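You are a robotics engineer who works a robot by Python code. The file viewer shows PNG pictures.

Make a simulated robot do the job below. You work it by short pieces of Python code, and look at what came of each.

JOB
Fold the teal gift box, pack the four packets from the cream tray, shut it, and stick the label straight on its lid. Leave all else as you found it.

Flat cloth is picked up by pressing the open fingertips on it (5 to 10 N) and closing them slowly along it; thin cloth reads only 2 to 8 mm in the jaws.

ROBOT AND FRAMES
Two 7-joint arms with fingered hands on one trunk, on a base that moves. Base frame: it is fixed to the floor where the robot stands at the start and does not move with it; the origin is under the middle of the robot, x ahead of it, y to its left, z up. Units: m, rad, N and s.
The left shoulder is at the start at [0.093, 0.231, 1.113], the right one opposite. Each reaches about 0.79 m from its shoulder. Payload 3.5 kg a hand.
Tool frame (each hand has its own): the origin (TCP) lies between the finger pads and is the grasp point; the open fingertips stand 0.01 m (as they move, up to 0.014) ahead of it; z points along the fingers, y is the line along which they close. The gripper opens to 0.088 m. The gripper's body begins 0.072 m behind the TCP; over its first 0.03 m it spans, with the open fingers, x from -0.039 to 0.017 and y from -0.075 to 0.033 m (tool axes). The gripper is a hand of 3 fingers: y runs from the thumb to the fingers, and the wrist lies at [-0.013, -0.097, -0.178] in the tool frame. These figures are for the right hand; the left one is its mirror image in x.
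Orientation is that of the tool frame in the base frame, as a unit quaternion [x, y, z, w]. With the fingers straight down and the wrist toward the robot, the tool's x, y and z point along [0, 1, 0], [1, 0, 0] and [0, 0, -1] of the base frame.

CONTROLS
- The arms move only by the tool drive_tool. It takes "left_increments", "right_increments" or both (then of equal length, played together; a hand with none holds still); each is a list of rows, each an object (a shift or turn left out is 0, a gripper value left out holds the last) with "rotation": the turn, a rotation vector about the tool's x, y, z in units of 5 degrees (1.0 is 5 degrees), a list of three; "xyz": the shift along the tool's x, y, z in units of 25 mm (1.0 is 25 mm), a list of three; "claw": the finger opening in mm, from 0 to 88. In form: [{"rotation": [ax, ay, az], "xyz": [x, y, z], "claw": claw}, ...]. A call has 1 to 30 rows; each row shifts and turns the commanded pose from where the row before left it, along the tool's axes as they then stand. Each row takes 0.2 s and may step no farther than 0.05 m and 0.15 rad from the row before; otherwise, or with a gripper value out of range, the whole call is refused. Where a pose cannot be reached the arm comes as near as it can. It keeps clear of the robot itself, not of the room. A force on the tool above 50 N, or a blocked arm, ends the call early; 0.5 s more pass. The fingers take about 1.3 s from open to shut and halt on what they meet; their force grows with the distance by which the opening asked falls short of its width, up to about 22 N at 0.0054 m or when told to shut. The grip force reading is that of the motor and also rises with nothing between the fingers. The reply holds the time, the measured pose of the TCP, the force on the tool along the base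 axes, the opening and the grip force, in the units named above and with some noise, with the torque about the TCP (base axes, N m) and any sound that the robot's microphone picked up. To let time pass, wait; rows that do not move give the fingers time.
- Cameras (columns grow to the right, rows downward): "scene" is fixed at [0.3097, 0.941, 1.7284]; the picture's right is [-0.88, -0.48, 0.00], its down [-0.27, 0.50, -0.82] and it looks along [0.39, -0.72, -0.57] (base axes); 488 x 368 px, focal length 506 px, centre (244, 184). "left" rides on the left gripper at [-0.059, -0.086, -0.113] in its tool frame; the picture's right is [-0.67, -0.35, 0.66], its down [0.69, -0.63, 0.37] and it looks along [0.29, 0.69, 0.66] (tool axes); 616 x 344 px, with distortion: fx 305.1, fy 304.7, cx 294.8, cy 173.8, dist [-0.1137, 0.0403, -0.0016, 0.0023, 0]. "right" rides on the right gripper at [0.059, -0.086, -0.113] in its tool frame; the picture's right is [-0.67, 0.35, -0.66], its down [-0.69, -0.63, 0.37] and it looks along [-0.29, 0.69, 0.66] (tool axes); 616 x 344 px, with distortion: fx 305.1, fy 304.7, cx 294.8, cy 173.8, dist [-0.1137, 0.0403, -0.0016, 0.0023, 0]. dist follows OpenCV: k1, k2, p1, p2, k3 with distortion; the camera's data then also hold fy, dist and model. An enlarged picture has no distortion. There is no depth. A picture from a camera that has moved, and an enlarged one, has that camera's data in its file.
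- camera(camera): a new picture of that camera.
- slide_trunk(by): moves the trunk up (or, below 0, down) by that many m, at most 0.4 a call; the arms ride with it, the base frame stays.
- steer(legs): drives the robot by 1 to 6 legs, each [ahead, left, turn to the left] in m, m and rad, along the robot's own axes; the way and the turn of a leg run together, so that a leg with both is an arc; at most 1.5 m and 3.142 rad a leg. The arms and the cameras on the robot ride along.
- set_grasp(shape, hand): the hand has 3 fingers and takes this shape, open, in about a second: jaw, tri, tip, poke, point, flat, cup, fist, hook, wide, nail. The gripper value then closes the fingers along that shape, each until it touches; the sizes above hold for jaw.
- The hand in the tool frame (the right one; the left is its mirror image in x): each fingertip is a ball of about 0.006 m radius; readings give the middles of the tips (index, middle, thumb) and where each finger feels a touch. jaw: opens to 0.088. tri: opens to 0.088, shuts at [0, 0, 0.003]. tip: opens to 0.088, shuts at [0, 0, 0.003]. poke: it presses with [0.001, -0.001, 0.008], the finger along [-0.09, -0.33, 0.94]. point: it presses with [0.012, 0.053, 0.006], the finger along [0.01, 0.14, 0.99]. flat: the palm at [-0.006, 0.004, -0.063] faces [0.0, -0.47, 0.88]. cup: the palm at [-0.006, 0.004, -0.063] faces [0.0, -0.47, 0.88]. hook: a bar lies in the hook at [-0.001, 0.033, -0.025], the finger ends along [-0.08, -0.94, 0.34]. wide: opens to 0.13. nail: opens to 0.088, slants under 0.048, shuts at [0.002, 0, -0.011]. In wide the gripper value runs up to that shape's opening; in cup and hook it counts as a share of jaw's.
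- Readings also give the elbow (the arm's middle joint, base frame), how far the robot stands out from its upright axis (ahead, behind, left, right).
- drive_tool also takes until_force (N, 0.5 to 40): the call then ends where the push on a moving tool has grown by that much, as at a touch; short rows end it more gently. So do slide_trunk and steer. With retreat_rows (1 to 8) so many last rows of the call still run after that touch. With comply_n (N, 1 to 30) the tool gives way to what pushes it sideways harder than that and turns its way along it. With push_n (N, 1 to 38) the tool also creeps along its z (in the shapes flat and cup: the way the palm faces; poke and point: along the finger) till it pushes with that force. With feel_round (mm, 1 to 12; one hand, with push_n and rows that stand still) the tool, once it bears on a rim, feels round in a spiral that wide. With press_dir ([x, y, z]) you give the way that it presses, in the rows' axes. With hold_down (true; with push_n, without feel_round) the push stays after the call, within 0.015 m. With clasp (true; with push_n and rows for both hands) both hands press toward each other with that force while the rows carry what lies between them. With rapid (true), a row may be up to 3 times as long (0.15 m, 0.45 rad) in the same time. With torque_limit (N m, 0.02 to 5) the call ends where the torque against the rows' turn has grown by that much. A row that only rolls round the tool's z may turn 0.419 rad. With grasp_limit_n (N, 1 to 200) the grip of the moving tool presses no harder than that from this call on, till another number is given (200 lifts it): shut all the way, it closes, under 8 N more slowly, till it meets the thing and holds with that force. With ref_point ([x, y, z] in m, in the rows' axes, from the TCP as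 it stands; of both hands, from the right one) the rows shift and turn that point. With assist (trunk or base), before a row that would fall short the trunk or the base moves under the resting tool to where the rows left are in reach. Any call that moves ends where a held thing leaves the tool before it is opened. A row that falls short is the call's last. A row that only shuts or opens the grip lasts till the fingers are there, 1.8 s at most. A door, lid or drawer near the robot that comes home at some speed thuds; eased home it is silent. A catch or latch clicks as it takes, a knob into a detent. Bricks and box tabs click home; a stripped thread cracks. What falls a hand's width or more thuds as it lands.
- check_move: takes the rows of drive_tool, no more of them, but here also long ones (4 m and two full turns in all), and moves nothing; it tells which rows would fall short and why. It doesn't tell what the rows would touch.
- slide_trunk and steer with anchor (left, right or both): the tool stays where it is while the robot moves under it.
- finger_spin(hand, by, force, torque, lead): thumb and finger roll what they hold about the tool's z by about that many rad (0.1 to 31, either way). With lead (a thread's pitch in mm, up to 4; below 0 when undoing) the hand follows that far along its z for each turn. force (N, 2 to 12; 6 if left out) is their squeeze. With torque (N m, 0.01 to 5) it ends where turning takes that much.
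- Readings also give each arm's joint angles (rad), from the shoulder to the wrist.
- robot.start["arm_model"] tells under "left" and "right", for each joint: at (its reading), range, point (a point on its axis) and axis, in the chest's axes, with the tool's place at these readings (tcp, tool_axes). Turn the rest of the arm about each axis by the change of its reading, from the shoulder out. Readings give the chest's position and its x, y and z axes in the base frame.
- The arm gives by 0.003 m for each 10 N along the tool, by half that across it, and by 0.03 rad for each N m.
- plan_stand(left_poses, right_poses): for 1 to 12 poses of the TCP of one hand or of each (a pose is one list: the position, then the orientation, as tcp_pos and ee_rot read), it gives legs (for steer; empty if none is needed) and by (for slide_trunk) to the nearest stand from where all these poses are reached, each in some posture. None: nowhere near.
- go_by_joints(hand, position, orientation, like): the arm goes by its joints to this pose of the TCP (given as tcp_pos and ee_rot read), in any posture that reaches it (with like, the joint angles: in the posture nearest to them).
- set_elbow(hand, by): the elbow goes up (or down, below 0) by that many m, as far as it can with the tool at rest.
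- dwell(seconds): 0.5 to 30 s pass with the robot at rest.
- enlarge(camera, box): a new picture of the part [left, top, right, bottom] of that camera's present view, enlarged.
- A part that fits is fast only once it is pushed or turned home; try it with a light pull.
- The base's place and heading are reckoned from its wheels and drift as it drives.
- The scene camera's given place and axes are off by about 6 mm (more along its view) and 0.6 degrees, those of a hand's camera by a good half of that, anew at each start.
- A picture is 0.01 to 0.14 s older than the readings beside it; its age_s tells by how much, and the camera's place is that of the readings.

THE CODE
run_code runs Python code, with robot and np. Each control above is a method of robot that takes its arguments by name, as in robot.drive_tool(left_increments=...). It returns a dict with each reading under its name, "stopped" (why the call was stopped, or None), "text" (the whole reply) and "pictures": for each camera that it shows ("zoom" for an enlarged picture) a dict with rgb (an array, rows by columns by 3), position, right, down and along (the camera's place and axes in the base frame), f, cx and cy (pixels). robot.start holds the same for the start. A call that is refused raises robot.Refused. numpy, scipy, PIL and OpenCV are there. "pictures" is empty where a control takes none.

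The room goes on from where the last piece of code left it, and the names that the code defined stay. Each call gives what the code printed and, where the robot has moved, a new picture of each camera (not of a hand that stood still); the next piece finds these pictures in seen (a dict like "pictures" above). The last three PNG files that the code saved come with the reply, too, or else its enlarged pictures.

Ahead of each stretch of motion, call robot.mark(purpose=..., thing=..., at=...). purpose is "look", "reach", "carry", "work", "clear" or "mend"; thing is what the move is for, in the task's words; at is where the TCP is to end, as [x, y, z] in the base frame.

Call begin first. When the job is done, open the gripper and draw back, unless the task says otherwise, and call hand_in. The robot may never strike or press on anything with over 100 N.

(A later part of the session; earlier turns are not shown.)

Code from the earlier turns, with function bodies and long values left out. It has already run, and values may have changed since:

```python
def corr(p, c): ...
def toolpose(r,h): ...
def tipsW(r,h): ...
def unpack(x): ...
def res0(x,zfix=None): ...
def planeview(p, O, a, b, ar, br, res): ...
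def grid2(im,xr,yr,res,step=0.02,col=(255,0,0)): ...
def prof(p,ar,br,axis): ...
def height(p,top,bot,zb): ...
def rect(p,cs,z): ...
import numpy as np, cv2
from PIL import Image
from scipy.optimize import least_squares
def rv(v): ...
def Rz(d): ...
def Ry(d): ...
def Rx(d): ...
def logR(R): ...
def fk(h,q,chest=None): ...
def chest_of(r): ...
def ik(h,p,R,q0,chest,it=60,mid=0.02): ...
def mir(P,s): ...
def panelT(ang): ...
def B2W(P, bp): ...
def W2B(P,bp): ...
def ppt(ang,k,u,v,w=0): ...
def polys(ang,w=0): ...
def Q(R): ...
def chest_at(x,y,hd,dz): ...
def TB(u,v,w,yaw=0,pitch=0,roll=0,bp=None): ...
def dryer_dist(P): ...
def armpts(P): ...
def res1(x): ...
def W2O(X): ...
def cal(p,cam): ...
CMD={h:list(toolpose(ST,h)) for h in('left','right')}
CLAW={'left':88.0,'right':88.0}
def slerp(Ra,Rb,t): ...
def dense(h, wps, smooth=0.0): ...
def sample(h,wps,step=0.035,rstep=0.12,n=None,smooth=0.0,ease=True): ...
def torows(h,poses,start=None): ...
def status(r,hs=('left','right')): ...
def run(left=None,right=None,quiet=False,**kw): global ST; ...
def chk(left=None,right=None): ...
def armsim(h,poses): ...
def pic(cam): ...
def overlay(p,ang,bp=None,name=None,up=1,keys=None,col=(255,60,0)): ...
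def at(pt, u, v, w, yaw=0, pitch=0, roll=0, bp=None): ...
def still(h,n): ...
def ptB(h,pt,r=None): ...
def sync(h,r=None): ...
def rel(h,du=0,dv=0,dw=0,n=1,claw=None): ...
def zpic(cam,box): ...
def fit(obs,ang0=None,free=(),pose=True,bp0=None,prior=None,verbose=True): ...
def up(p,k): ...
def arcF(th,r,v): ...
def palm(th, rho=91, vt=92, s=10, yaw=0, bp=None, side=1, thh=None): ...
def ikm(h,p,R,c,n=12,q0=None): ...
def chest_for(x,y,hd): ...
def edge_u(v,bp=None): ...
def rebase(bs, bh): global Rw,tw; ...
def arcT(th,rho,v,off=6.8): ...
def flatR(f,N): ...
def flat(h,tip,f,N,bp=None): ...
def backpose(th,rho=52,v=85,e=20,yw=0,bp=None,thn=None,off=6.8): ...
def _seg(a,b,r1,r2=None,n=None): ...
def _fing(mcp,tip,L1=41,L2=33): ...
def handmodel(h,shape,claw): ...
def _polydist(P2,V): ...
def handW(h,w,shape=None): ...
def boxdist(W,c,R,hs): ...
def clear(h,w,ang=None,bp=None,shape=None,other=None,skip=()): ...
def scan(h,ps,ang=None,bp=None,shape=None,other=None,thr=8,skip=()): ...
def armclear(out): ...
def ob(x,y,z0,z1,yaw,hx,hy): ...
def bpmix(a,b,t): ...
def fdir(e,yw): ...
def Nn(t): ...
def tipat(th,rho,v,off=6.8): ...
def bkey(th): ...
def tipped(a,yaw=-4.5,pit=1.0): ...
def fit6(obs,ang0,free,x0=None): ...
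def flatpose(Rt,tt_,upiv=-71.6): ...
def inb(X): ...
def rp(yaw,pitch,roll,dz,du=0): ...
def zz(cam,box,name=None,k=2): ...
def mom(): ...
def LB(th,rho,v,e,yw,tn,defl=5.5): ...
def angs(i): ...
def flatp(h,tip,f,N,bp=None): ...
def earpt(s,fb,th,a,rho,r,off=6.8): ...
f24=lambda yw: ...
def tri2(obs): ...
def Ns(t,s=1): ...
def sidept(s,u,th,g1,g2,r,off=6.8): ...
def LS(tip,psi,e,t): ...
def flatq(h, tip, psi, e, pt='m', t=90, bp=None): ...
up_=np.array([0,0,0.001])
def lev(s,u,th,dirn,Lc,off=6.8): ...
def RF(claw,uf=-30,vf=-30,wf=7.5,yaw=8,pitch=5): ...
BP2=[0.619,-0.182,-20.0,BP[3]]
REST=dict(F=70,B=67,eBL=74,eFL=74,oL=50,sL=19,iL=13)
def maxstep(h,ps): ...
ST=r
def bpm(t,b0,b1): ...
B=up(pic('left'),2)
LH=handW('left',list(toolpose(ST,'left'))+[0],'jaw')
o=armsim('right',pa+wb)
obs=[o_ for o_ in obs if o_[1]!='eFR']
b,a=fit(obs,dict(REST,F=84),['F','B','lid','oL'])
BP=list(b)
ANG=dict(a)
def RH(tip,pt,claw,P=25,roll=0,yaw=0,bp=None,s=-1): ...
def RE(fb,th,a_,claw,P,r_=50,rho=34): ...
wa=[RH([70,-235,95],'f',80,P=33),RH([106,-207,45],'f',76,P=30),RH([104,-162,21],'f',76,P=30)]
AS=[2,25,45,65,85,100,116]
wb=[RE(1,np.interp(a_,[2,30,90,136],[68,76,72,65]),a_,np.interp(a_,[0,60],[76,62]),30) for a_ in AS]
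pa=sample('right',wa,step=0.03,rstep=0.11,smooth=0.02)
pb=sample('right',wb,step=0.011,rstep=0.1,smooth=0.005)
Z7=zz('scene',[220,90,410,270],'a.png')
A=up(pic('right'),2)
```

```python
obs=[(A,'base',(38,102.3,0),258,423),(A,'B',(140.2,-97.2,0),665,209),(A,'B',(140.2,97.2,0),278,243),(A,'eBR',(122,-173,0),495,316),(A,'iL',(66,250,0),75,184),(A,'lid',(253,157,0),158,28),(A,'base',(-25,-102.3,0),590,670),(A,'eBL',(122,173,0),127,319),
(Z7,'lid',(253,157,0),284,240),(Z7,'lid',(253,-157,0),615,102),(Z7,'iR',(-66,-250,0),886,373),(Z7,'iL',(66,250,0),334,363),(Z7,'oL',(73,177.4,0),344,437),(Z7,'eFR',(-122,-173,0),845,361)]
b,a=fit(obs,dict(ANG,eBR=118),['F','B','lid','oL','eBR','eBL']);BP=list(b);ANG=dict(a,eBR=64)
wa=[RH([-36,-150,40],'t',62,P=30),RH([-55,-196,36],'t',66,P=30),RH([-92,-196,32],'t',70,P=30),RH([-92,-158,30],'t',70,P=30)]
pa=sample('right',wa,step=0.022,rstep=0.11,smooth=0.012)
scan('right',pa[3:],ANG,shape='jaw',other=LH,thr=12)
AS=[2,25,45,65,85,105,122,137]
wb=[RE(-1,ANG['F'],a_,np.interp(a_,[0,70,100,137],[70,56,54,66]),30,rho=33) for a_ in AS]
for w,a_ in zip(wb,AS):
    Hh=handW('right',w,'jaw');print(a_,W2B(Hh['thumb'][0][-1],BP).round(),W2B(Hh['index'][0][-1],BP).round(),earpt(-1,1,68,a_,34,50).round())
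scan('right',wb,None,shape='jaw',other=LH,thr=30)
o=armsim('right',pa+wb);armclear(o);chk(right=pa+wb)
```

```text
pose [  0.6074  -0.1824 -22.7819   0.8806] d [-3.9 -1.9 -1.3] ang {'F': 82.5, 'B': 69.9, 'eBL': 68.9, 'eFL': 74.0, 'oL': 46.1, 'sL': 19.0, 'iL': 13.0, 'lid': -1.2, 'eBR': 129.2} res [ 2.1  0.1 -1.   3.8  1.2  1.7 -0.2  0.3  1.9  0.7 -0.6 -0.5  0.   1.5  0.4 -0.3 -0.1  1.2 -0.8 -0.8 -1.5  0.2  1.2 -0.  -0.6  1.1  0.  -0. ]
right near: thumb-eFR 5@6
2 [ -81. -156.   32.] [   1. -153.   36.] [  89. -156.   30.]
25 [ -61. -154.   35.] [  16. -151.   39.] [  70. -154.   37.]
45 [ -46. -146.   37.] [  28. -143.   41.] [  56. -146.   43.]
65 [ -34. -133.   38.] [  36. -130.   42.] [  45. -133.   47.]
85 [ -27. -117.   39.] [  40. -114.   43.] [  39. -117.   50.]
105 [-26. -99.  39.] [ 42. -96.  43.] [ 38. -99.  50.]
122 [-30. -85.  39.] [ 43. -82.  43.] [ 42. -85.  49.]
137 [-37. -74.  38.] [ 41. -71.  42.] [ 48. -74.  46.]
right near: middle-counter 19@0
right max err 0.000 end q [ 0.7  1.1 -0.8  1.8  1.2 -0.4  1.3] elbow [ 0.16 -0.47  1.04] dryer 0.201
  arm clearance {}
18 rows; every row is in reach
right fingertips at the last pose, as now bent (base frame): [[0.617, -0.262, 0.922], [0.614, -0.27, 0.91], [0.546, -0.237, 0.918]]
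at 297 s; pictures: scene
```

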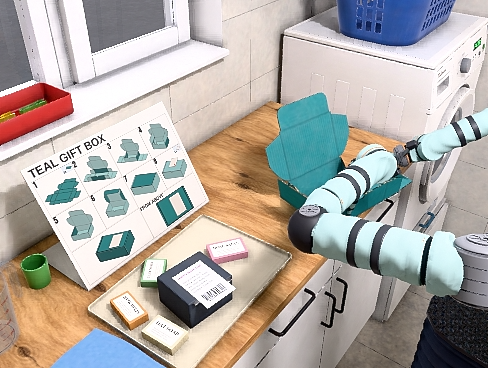

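```python
wa=[RH([-36,-150,40],'t',62,P=30),RH([-55,-197,36],'t',66,P=30),RH([-95,-197,32],'t',70,P=30),RH([-95,-158,31],'t',70,P=30)]
pa=sample('right',wa,step=0.022,rstep=0.11,smooth=0.012)
robot.mark(purpose='reach',thing='right front ear of the teal gift box',at=[float(x) for x in wa[-1][0]])
r=run(right=pa,quiet=True)
pb=sample('right',wb,step=0.011,rstep=0.1,smooth=0.005)
robot.mark(purpose='work',thing='right front ear of the teal gift box',at=[float(x) for x in wb[-1][0]])
r=run(right=pb+[pb[-1]]*2)
Z7=zz('scene',[220,90,410,270],'a.png');A=up(pic('right'),2);overlay(A,dict(ANG,B=67,eBR=135,eFR=137),BP,'b.png')
```

```text
> left_mean force: [1.66, -0.41, 11.42]
  > left_still pressing with: 11
  > left_touch: [[-0.0046, 0.0003, 0.0039], [0.0078, -0.0021, 0.0043], [0.0007, -0.0045, 0.0009]]
  > right_mean force: [-2.36, 1.27, 2.35]
  > right_touch: [-, -, [0.0049, -0.0286, 0.0051]]
  > right joints allow a turn about the tool's z of: [2.269, 0.0]
R t302.8 tcp [  4.6 -76.8  37.2] dcmd [ 2.3 -1.3 -1.7] drot [-0.1 -0.3  0.3] F [-0.2  0.1  0.1] w 0.0439 g 6.8 elb [ 0.23 -0.47  1.17] q [ 1.4  1.3 -1.8  1.8  2.   0.3  0.6]
   tips [[33.8, -71.0, 39.7], [37.0, -79.1, 28.7], [-17.1, -73.5, 36.0]]
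at 304 s; pictures: scene, right, a.png, b.png
```

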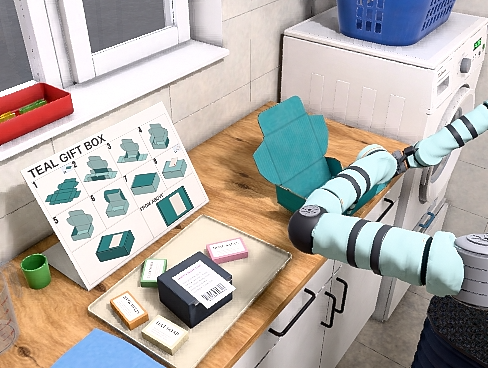

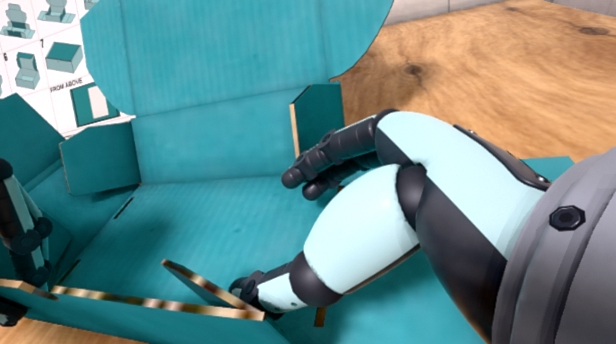

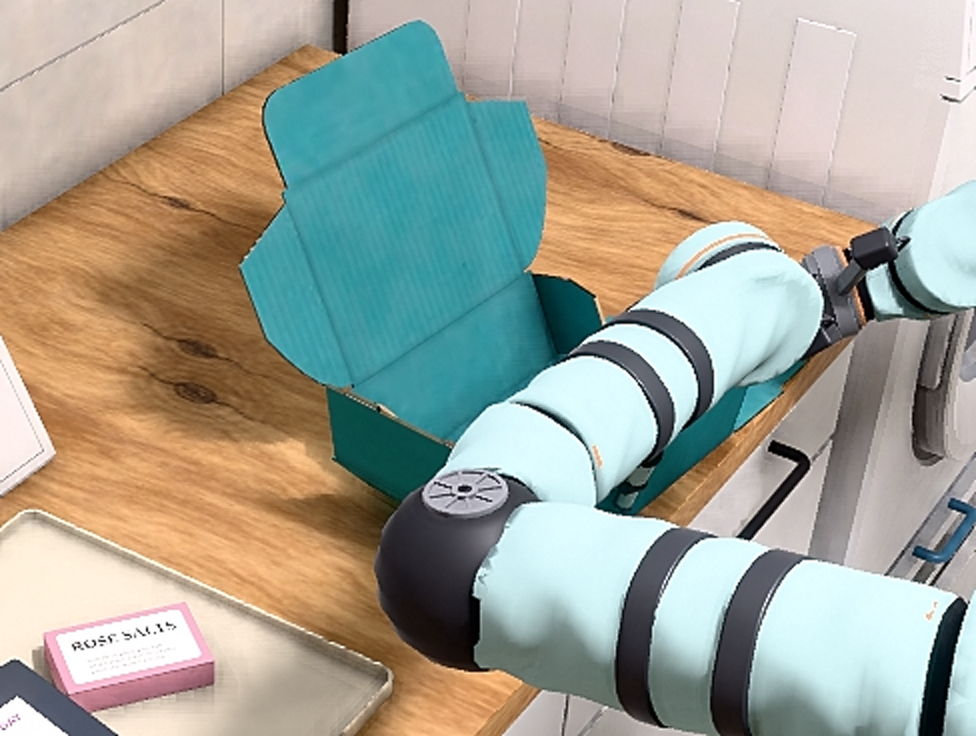

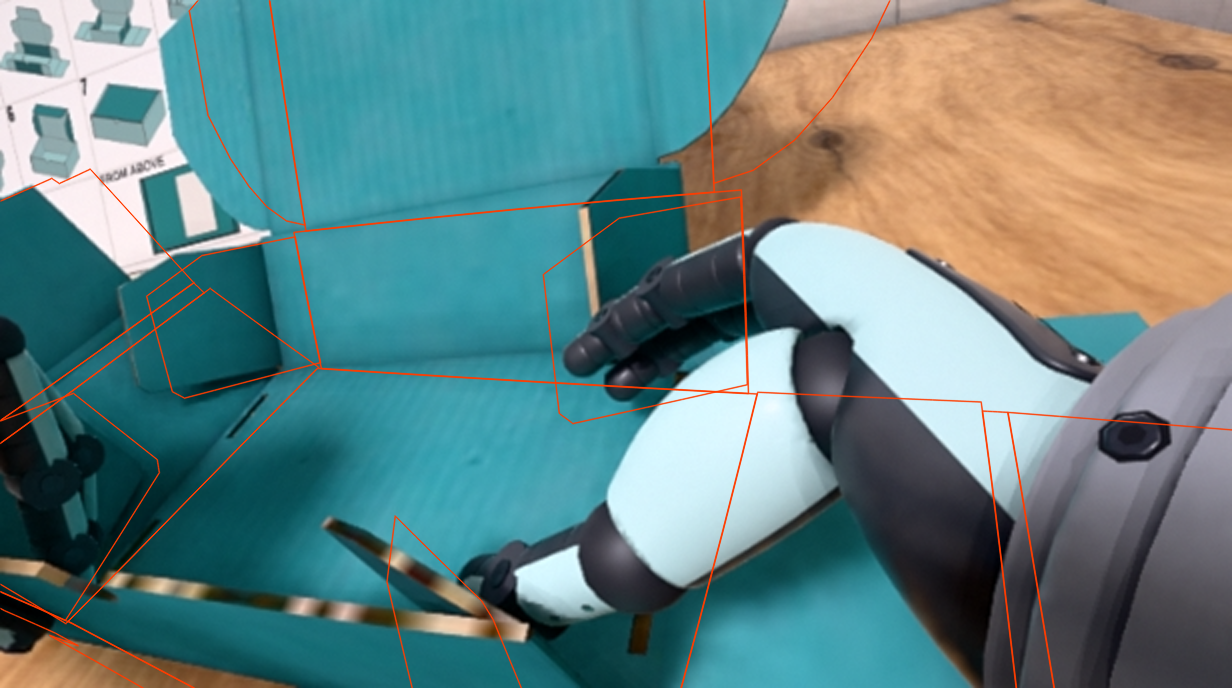

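```python
B=up(pic('left'),2);Image.fromarray(B['rgb']).save('c.png')
obs=[(A,'base',(38,102.3,0),248,415),(A,'B',(140.2,-97.2,0),657,159),(A,'B',(140.2,97.2,0),268,231),(A,'eBR',(122,-173,0),584,207),(A,'iL',(66,250,0),30,187),(A,'lid',(253,157,0),160,45),(A,'eBL',(122,173,0),119,289),(A,'F',(-140,-106,0),527,632),(A,'eFR',(-122,-173,0),327,524),
(Z7,'lid',(253,157,0),240,264),(Z7,'lid',(253,-157,0),525,101),(Z7,'iL',(66,250,0),324,384),(Z7,'oL',(73,177.4,0),333,458),(Z7,'eBR',(122,-173,0),594,296),(Z7,'B',(140.2,-97.2,0),529,271)]
b,a=fit(obs,dict(ANG,eBR=90,eFR=135),['F','B','lid','oL','eBR','eBL','eFR'],prior=100)
overlay(A,a,b,'b.png');print(W2B(tipsW(ST,'right'),b).round(1),W2B(tipsW(ST,'left'),b).round(1))
print(ppt(a,'eBR',122,-173).round(),ppt(a,'eBR',76,-172).round(),ppt(a,'eFR',-122,-173).round(),ppt(a,'eFR',-76,-172).round())
```

```text
pose [  0.622   -0.1755 -14.506    0.8806] d [14.6  6.9  8.3] ang {'F': 82.6, 'B': 62.2, 'eBL': 71.6, 'eFL': 74.0, 'oL': 45.8, 'sL': 19.0, 'iL': 13.0, 'lid': -0.3, 'eBR': 105.6, 'eFR': 159.4} res [ 2.3  1.4  0.4  4.3  3.3  3.3  0.2  3.5  4.   0.6 -1.3 -3.1  0.4  1.7  0.4  0.1  0.5  0.4 -2.   1.8 -0.5  0.1  2.2  0.9 -0.7  1.4  0.9  0.8 -3.6  3.2]
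[[ 10.8 -85.5  39.7]
 [ 12.8 -94.   28.7]
 [-39.9 -80.7  36. ]] [[-72.2  49.4  37.4]
 [-70.4  63.7  36.6]
 [-81.7  54.6  39.5]]
[ 38. -88.  75.] [ 17. -88.  34.] [-55. -43.  53.] [-49. -44.   7.]
at 304 s; pictures: c.png, b.png
```

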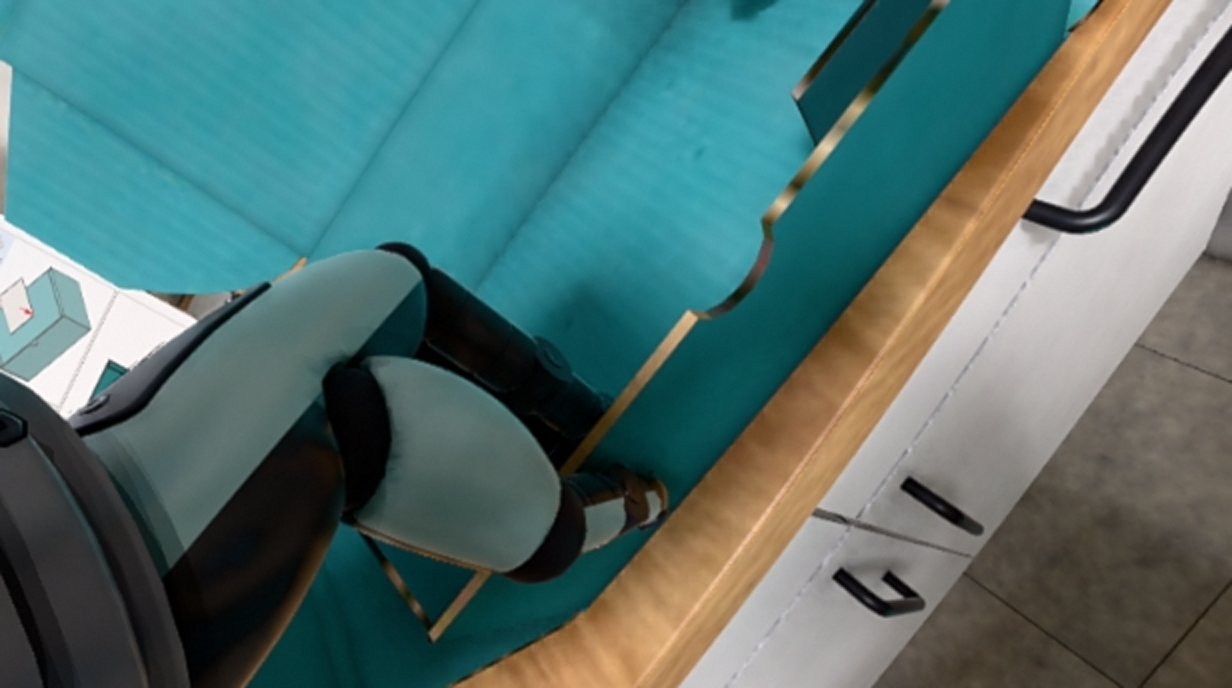

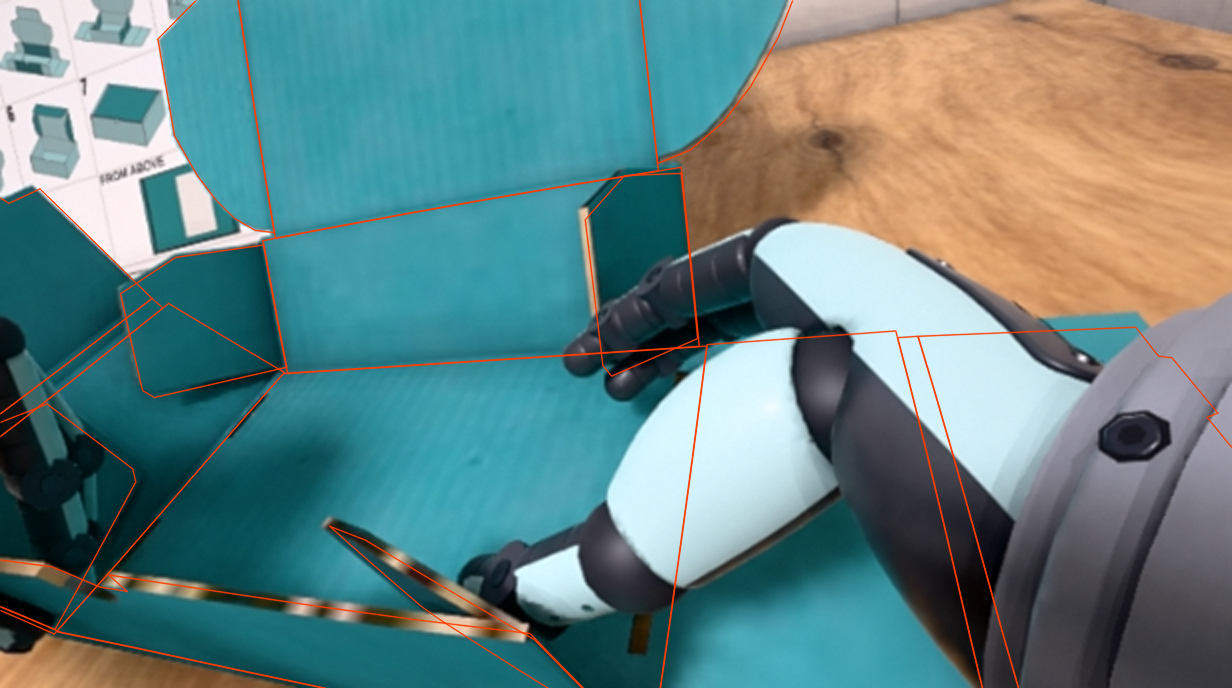

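```python
BP=list(b);ANG=dict(a)
p0,R0m=CMD['right'];print(W2B(p0,BP))
Rb=Rz(BP[2])
wr=[(p0+Rb@[0.002,-0.035,0.008],R0m,48),(p0+Rb@[0.002,-0.075,0.025],R0m,56),RH([-5,-165,100],'c',80,P=22,bp=BP2)]
pr=sample('right',wr,step=0.02,rstep=0.1,smooth=0.015)
robot.mark(purpose='clear',thing='right ears of the teal gift box',at=[float(x) for x in wr[-1][0]])
r=run(right=pr)
sync('left');pL,RL=CMD['left']
robot.mark(purpose='mend',thing='teal gift box (turn it back square)',at=[float(x) for x in pL+4*up_])
r=run(left=[(pL+2.5*up_,RL),(pL+4.5*up_,RL),(pL+4.5*up_,RL),(pL+4.5*up_,RL)])
Z7=zz('scene',[220,90,410,270],'a.png');A=up(pic('right'),2);overlay(A,dict(ANG,B=66,eBR=72,eFR=90),BP2,'b.png');B=up(pic('left'),2);overlay(B,dict(ANG,B=66,eBR=72,eFR=90),BP2,'c.png')
```

```text
[-20.9877 -85.4354  38.8257]
  > left_still pressing with: 11
  > left_touch: [[-0.0047, 0.0001, 0.0046], [0.0096, -0.0012, 0.0026], [-0.0003, -0.0053, 0.0013]]
  > right joints allow a turn about the tool's z of: [0.698, -1.92]
R t306.3 tcp [ -20.3 -172.4  102.1] dcmd [1.9 0.7 1.1] drot [0.  0.  0.3] F [0.2 0.1 0.1] w 0.0803 g 0.0 elb [ 0.18 -0.48  1.21] q [ 1.6  1.4 -2.   1.7  0.8  0.5  1.8]
   tips [[26.3, -170.8, 104.8], [24.7, -177.0, 92.7], [-66.5, -166.3, 101.3]]
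  > left_mean force: [1.41, 0.47, 1.7]
  > left_touch: [[-0.0053, 0.0002, 0.0041], [0.0076, -0.0024, 0.0034], [-0.0001, -0.0053, 0.001]]
  > right_mean force: [-0.06, -0.14, 0.03]
  > left joints allow a turn about the tool's z of: [2.793, -1.396]
L t307.2 tcp [-74.3  53.8  41.6] dcmd [-1.2 -0.4 -2.9] drot [ 0.3  0.2 -0.1] F [0.2 0.4 1.7] w 0.0 g 22.0 elb [0.54 0.23 1.11] q [ 1.4  0.6 -1.2  1.8  1.4 -1.8  2. ]
   tips [[-73.8, 48.7, 38.7], [-70.8, 62.6, 37.2], [-83.2, 53.9, 41.0]]
at 307 s; pictures: scene, right, a.png, b.png, c.png
```

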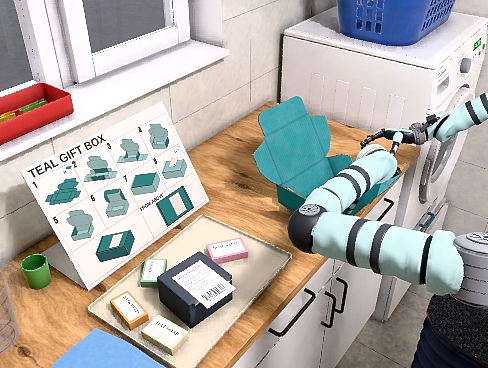

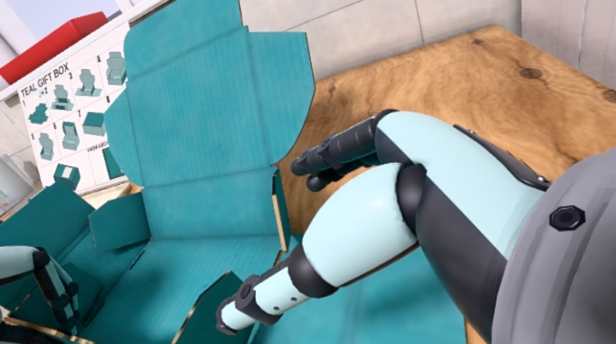

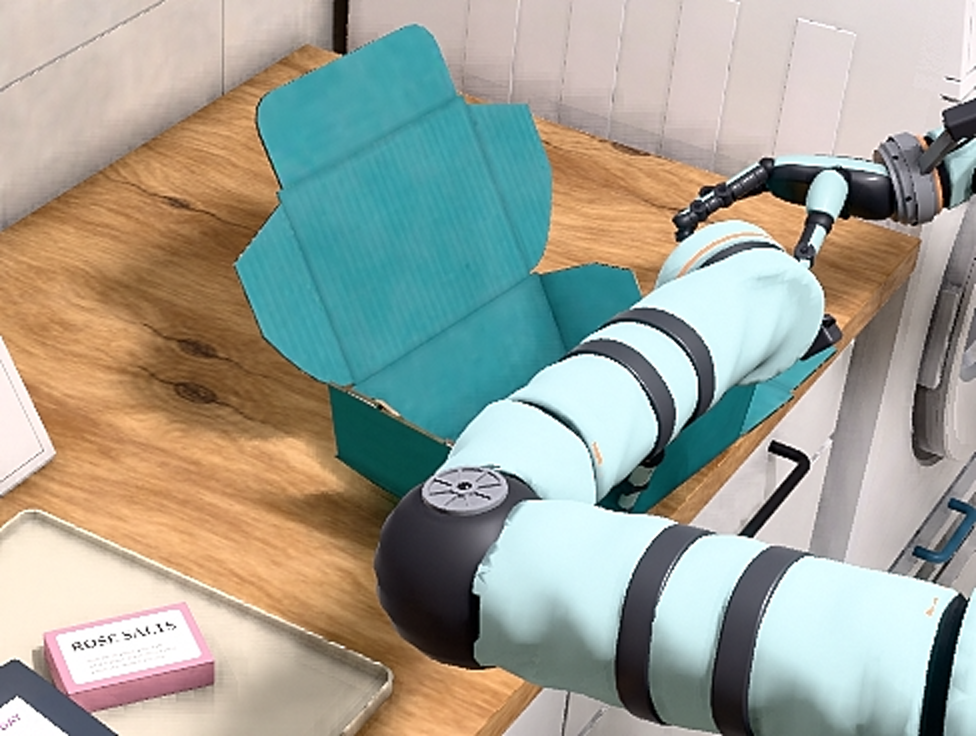

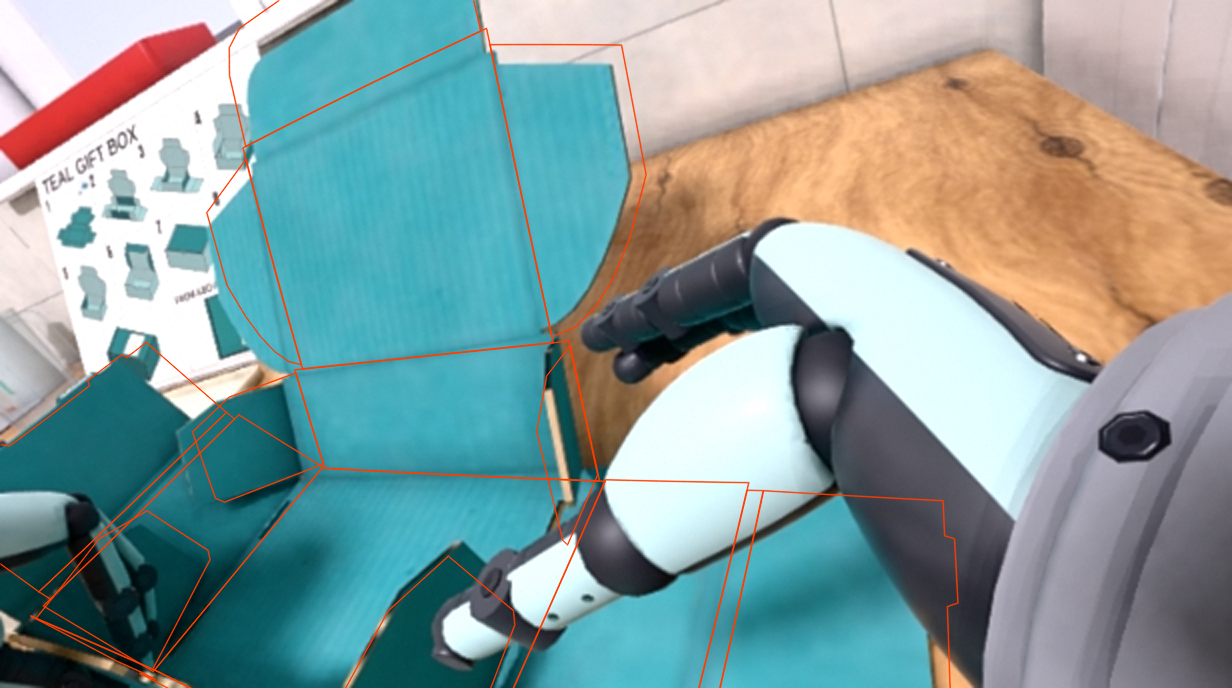

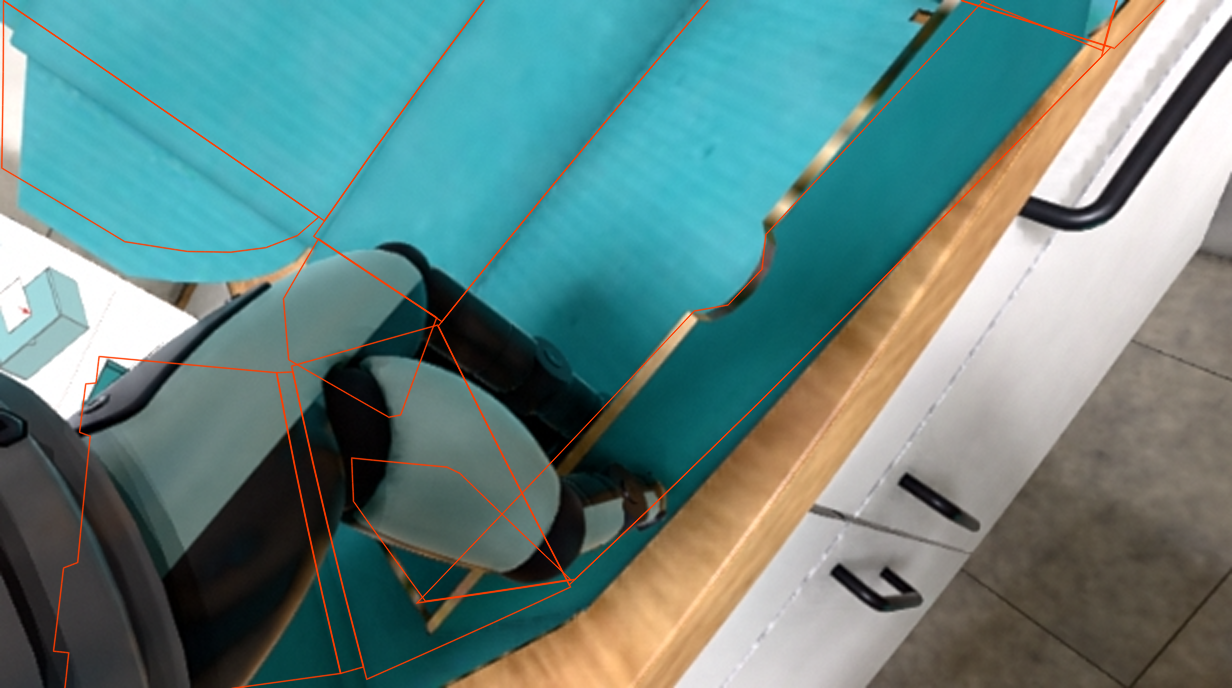

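```python
obs=[(A,'base',(38,102.3,0),272,519),(A,'B',(140.2,-97.2,0),545,330),(A,'B',(140.2,97.2,0),288,371),(A,'eBR',(122,-173,0),549,391),(A,'eBR',(76,-172,0),570,501),(A,'iL',(66,250,0),127,354),(A,'lid',(253,-157,0),612,65),(A,'eFR',(-122,-173,0),456,542),(A,'eFR',(-135.5,-148,0),389,612),
(B,'F',(-140,11,0),695,317),(B,'F',(-140,-11,0),768,223),(B,'F',(-140,106,0),429,628),(B,'base',(-71.6,109,0),588,612),(B,'base',(-71.6,-106,0),1087,37),
(Z7,'lid',(253,157,0),234,266),(Z7,'lid',(253,-157,0),526,104),(Z7,'iL',(66,250,0),328,382),(Z7,'oL',(73,177.4,0),336,457),(Z7,'eBR',(122,-173,0),631,269),(Z7,'eBR',(135.5,-148,0),594,263),(Z7,'B',(140.2,-97.2,0),532,271)]
b,a=fit(obs,dict(ANG,eBR=70,eFR=92),['F','B','lid','oL','eBR','eFR'],prior=100);BP=list(b);ANG=dict(a)
print(edge_u(-250),edge_u(-109),edge_u(52))
pv=B2W([-76,52,0],BP);dy=-6.5
def rotabout(w,piv,dy,sh=(0,0,0)): 
    Q=Rz(dy);return (piv+Q@(w[0]-piv)+np.array(sh),Q@w[1])
w=rotabout(CMD['left'],pv,dy,Rz(BP[2])@[-0.002,0,0.001])
BPs=list(BP);c_=pv+Rz(dy)@(B2W([0,0,0],BP)-pv)+Rz(BP[2])@[-0.002,0,0];BP=[c_[0],c_[1],BP[2]+dy,BP[3]];print(BP,edge_u(-250),edge_u(-109),edge_u(52))
scan('right',[CMD['right']+[80]],ANG,shape='jaw',thr=25)
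```

```text
pose [  0.6188  -0.177  -15.9085   0.8806] d [-3.2 -1.5 -1.4] ang {'F': 82.3, 'B': 59.2, 'eBL': 71.6, 'eFL': 74.0, 'oL': 45.9, 'sL': 19.0, 'iL': 13.0, 'lid': -0.2, 'eBR': 66.5, 'eFR': 87.0} res [ 4.  -0.2 -0.3  2.5  3.1  3.1 -0.1 -0.2  0.4  2.7 -3.3  1.8  1.4 -0.9 -0.6 -0.2  2.2 -5.5  1.5  0.3  1.8  1.2  0.7  1.6 -1.5 -1.3 -1.7  2.9 -0.8 -1.3  0.8
 -0.6  1.3 -0.3 -0.8 -0.4  1.1  0.9 -0.4 -0.7 -1.5  3.5]
-56.55728986512619 -74.14098466821083 -94.21882057811592
[np.float64(0.6084590978415629), np.float64(-0.18260924433984557), np.float64(-22.408489483861324), np.float64(0.8806445960604489)] -19.45017520977937 -53.58378064933152 -92.5590322505222
right near: none
at 307 s; pictures: none, as the robot has not moved
```

```python
BP=list(BPs);dy=-5.5
w=rotabout(CMD['left'],pv,dy,[0,0,0.001])
ps=sample('left',[w],rstep=0.035)
robot.mark(purpose='mend',thing='teal gift box (turn it back square)',at=[float(x) for x in w[0]])
r=run(left=ps,quiet=True)
c_=pv+Rz(dy)@(B2W([0,0,0],BP)-pv);BP=[c_[0],c_[1],BP[2]+dy,BP[3]]
def eartop(s,fb,th,a_,r_,off=7.2):
    rho=64-(r_-42)*14/25
    return earpt(s,fb,th,a_,rho+0.873*off,r_+0.488*off,0)
def cpts(h,claw,dist=12):
    M=handmodel(h,'jaw',claw);o=[]
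    for k in('middle','thumb'):
        P=M[k][0][::-1]*1000;s=np.r_[0,np.cumsum(np.linalg.norm(np.diff(P,axis=0),axis=1))]
        o.append(np.array([np.interp(dist,s,P[:,i]) for i in range(3)])/1000)
    return o
def H1(tB,tF,aB,aF,dz=0,P=12,rB=57,rF=52,dist=12,du=(0,0)):
    TBk=eartop(-1,1,tB,aB,rB)+[du[0],0,dz];TFr=eartop(-1,-1,tF,aF,rF)+[du[1],0,dz]
    def mk(x): return RH(x[:3],'c',x[5],P=P,roll=x[3],yaw=x[4])
    def f(x):
        w=mk(x);m,t=cpts('right',x[5],dist)
        return np.r_[W2B(w[0]+w[1]@m,BP)-TBk,W2B(w[0]+w[1]@t,BP)-TFr]
    s=least_squares(f,[10,-100,70,0,0,50],diff_step=1e-3);print('H1',s.x.round(1),'res %.2f'%np.abs(s.fun).max());return mk(s.x)
for t in(0,.33,.66,1): H1(59.5+28*t,79+8.5*t,67+21*t,87+5*t)
def LJ(f,t=None,P=None,claw=None,u=-10,h='left'):
    s=1 if h=='left' else -1
    f=np.array(f,float)
    if t is not None:
        d=f-np.array(t,float);claw=np.hypot(*d)-12.3;P=np.degrees(np.arctan2(d[1],-d[0]))
    y=np.array([0,-s*np.cos(np.radians(P)),np.sin(np.radians(P))]);z=np.array([0,-s*np.sin(np.radians(P)),-np.cos(np.radians(P))])
    R=Rz(BP[2])@np.stack([np.cross(y,z),y,z],1)
    return (B2W([u,s*f[0],f[1]],BP)-R@np.array([0,0.006+claw/2000,0.0025]),R,float(max(claw,0)))
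W0=LJ((203,104),P=40,claw=60);print(W2B(W0[0],BP))
pL,RL=CMD['left'];Rb=Rz(BP[2])
wl=[(pL+Rb@[-0.002,0,0.02],RL,40),(B2W([-84,56,115],BP),RL,46),(B2W([-105,140,155],BP),slerp(RL,W0[1],0.5),55),(B2W([-55,228,125],BP),slerp(RL,W0[1],0.92),60),W0]
CLAW['left']=30.0
pl=sample('left',wl,step=0.03,rstep=0.115,smooth=0.02);CLAW['left']=0.0
hov=H1(59.5,79,67,87,dz=11)
pr=sample('right',[hov],n=len(pl))
an=dict(ANG,F=79)
scan('left',pl[2:],an,shape='jaw',other=lambda i:handW('right',pr[i+2],'jaw'),thr=15);scan('right',pr,an,shape='jaw',thr=14)
armclear(armsim('left',pl));armclear(armsim('right',pr));chk(left=pl,right=pr)
```

```text
H1 [  12.7 -106.3   79.4  -11.7  -15.8   72.5] res 0.00
H1 [   6.7 -102.5   76.8  -14.7  -16.9   47.9] res 0.00
H1 [  1.5 -98.8  72.8 -16.4 -16.8  25.6] res 0.00
H1 [ -3.2 -95.   67.7 -14.2 -13.2   6.1] res 0.00
[-10.     232.1846  82.7748]
H1 [  12.7 -106.3   90.4  -11.7  -15.8   72.5] res 0.00
left near: none
right near: middle-eBR 9@13, thumb-eFR 10@14
left max err 0.000 end q [ 1.   0.7 -0.4  1.   2.7 -1.8 -0.9] elbow [0.5  0.32 1.02] dryer 0.573
  arm clearance {'disp': (25, 17), 'label': (29, 17)}
right max err 0.000 end q [ 1.   1.3 -1.3  1.9  1.7  0.6  0.6] elbow [ 0.17 -0.49  1.11] dryer 0.183
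  arm clearance {}
18 rows; every row is in reach
left fingertips at the last pose, as now bent (base frame): [[0.68, 0.035, 0.959], [0.693, 0.032, 0.957], [0.687, 0.042, 0.953]]
right fingertips at the last pose, as now bent (base frame): [[0.623, -0.309, 0.985], [0.623, -0.314, 0.972], [0.547, -0.261, 0.962]]
at 308 s; pictures: scene, left
```

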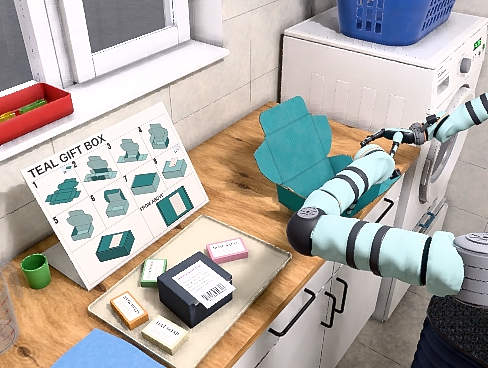

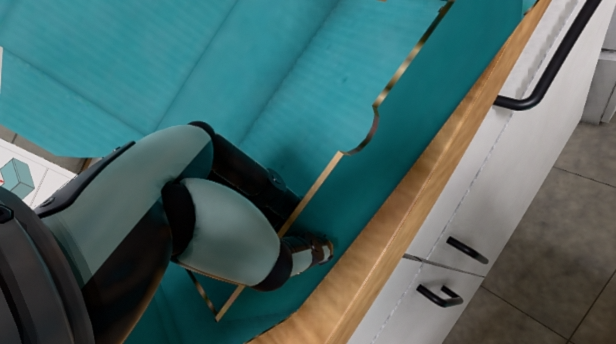

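```python
W0=LJ((203,104),P=36,claw=60)
robot.mark(purpose='reach',thing='left side wall and right ears of the teal gift box',at=[float(x) for x in W0[0]])
r=run(left=[(pL,RL,32)],quiet=True)
wl=[(pL+Rb@[-0.002,0,0.02],RL,40),(B2W([-84,56,115],BP),RL,46),(B2W([-105,140,155],BP),slerp(RL,W0[1],0.5),55),(B2W([-55,228,125],BP),slerp(RL,W0[1],0.92),60),W0]
pl=sample('left',wl,step=0.03,rstep=0.115,smooth=0.02)
hov=H1(59.5,79,67,87,dz=12,rB=53,rF=46)
pr=sample('right',[hov],n=len(pl));armclear(armsim('left',pl))
r=run(left=pl,right=pr)
Z7=zz('scene',[220,90,410,270],'a.png');A=up(pic('right'),2);overlay(A,an,BP,'b.png');B=up(pic('left'),2);overlay(B,an,BP,'c.png')
```

```text
H1 [  11.4 -105.3   92.7   -9.1  -12.7   85.6] res 0.00
left max err 0.000 end q [ 1.   0.7 -0.4  1.   2.7 -1.8 -0.8] elbow [0.51 0.32 1.03] dryer 0.573
  arm clearance {'disp': (37, 17), 'label': (40, 17)}
  > left joints allow a turn about the tool's z of: [0.524, -3.665]
  > right joints allow a turn about the tool's z of: [2.269, -6.283]
L t314.3 tcp [ -8.6 232.6  80.4] dcmd [ 1.4 -1.  -4.5] drot [0.3 0.5 0. ] F [-0.4 -0.6  0.3] w 0.0593 g 0.0 elb [0.51 0.32 1.02] q [ 1.   0.7 -0.4  1.   2.7 -1.8 -0.8]
   tips [[-13.9, 201.5, 98.9], [0.1, 201.6, 98.7], [-8.6, 260.7, 57.8]]
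R t314.3 tcp [  11.3 -107.8   93.3] dcmd [ 0.4 -0.1  0.1] drot [0.1 0.1 0.5] F [-0.3  0.6  0.3] w 0.0835 g 0.0 elb [ 0.19 -0.49  1.15] q [ 1.2  1.3 -1.6  1.9  1.6  0.6  0.8]
   tips [[58.6, -113.1, 105.1], [59.6, -115.3, 91.0], [-36.2, -97.4, 85.5]]
at 314 s; pictures: scene, right, left, a.png, b.png, c.png
```

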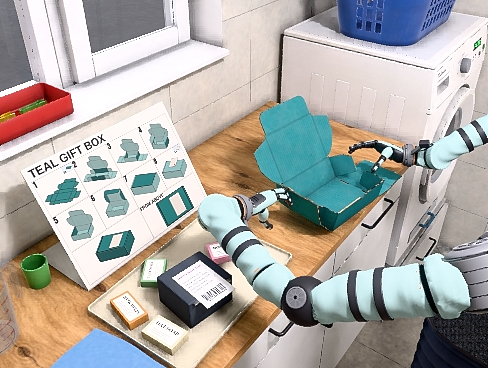

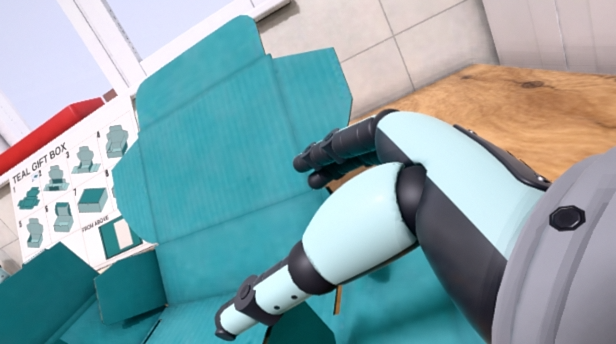

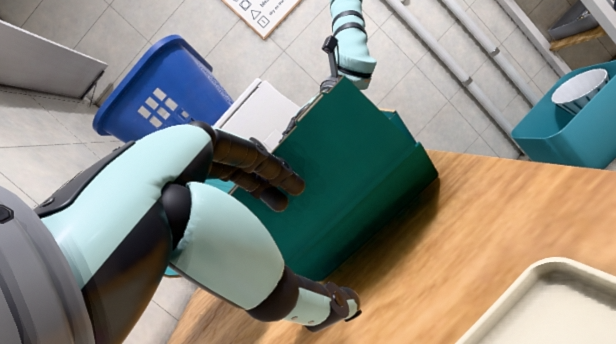

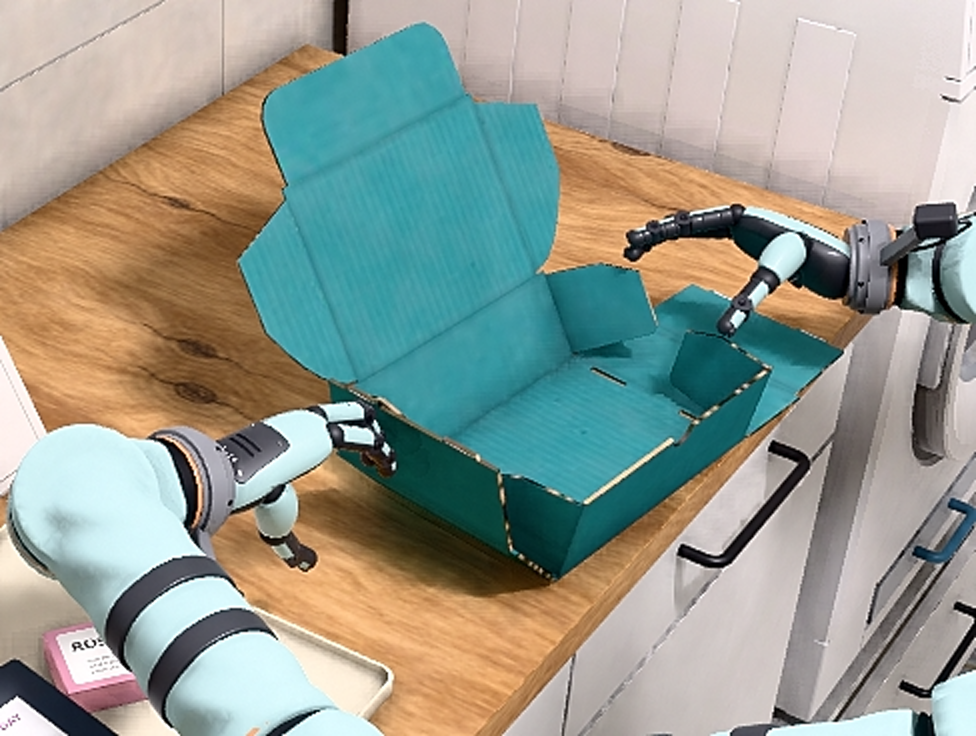

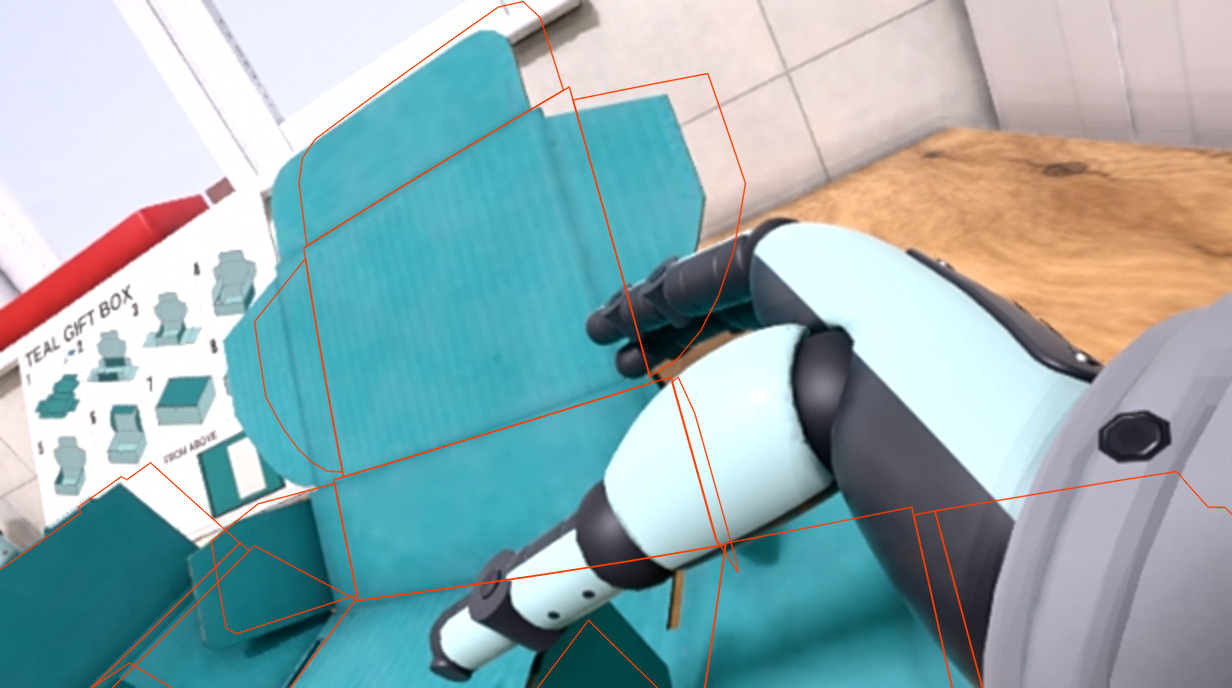

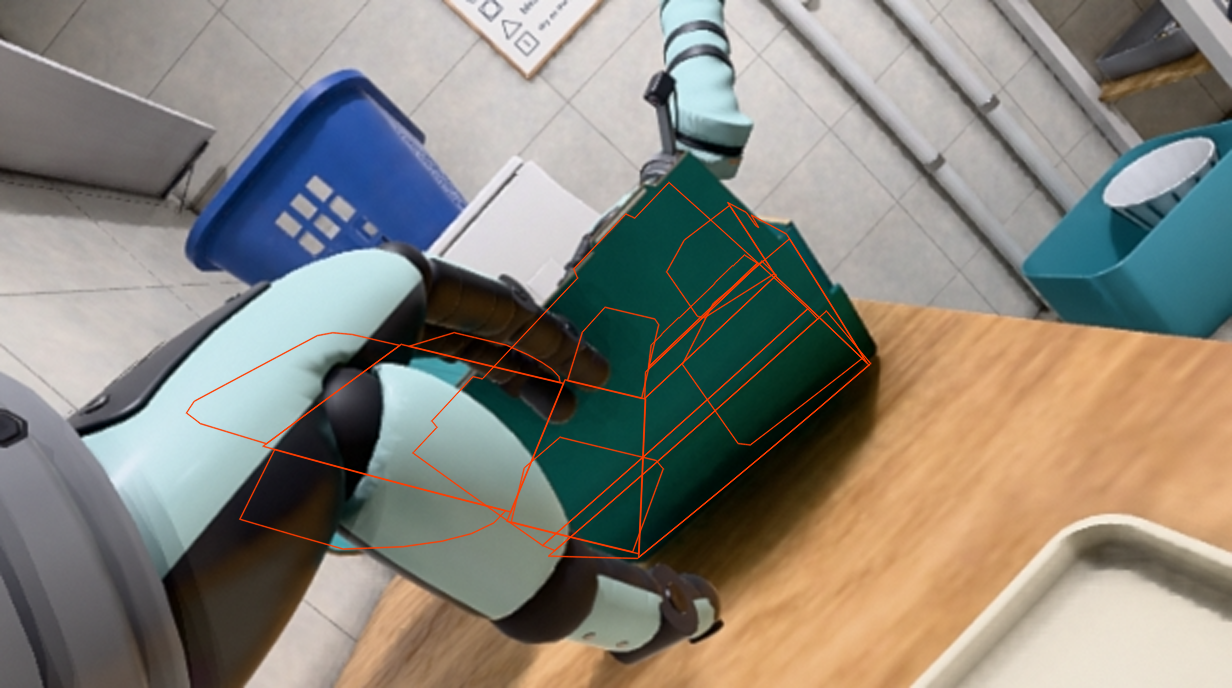

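```python
Z8=zz('scene',[315,140,395,215],'a.png')
obs=[(A,'B',(140.2,97.2,0),314,486),(A,'iL',(66,250,0),120,484),(A,'lid',(253,-157,0),667,96),(A,'lid',(280,-97.2,0),541,109),(A,'lid',(253,157,0),224,343),(A,'eFR',(-122,-173,0),606,603),(A,'eBL',(122,173,0),188,558),(A,'base',(25,-102.3,0),673,629),
(B,'iL',(-66,250,0),688,152),(B,'base',(-71.6,109,0),877,352),(B,'F',(-140,106,0),790,222),(B,'oL',(-73,177.4,0),838,283),
(Z7,'lid',(253,157,0),238,262),(Z7,'lid',(253,-157,0),537,105),(Z7,'iL',(66,250,0),330,380),(Z7,'iL',(-66,250,0),499,474),(Z7,'base',(-71.6,109,0),556,579),(Z7,'F',(-140,106,0),586,503),(Z7,'F',(-140,-106,0),771,368),(Z7,'eBR',(122,-173,0),638,271),(Z7,'eBR',(135.5,-148,0),602,264),(Z7,'eBR',(76,-172,0),656,329),(Z7,'eFR',(-122,-173,0),688,332),(Z7,'eFR',(-135.5,-148,0),724,335),(Z7,'B',(140.2,-97.2,0),540,272),(Z7,'iR',(66,-250,0),694,285),(Z7,'iR',(-66,-250,0),843,353),(Z7,'base',(38,-102.3,0),610,376)]
b,a=fit(obs,dict(an),['F','B','lid','oL','sL','eBR','eFR','eBL'],prior=100);BP=list(b);ANG=dict(a)
print(edge_u(-250),edge_u(-109));overlay(Z8,a,b,'a.png');overlay(A,a,b,'b.png')
print(W2B(tipsW(ST,'right'),BP).round(1),W2B(tipsW(ST,'left'),BP).round(1))
```

```text
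pose [  0.6157  -0.1778 -16.5994   0.8806] d [4.  4.5 4.8] ang {'F': 80.8, 'B': 60.1, 'eBL': 71.9, 'eFL': 74.0, 'oL': 49.3, 'sL': 10.5, 'iL': 13.0, 'lid': -1.6, 'eBR': 66.3, 'eFR': 84.0} res [ 2.8  1.3 -1.2 -1.9  1.  -1.5 -0.7 -1.5  0.8 -2.9 -1.2 -5.  -0.1 -0.4  0.6 -1.4  2.4 -0.8  1.3  0.6  1.   1.2  1.  -0.4 -0.3  0.2 -1.4 -1.  -0.1  0.8  0.1
 -1.   0.2  2.  -0.8  0.3  1.  -1.8  1.9  0.9 -0.2 -0.4  2.2  2.   1.2 -1.  -1.   0.5 -1.6  3.  -1.4  1.5  1.   0.9 -0.2  1.7]
-50.733107762717935 -70.04611699811952
[[  46.3 -123.   105.1]
 [  47.1 -125.3   91. ]
 [ -46.8  -99.4   85.5]] [[  0.5 196.6  98.9]
 [ 14.4 195.5  98.7]
 [ 10.7 255.1  57.8]]
at 314 s; pictures: a.png, b.png
```

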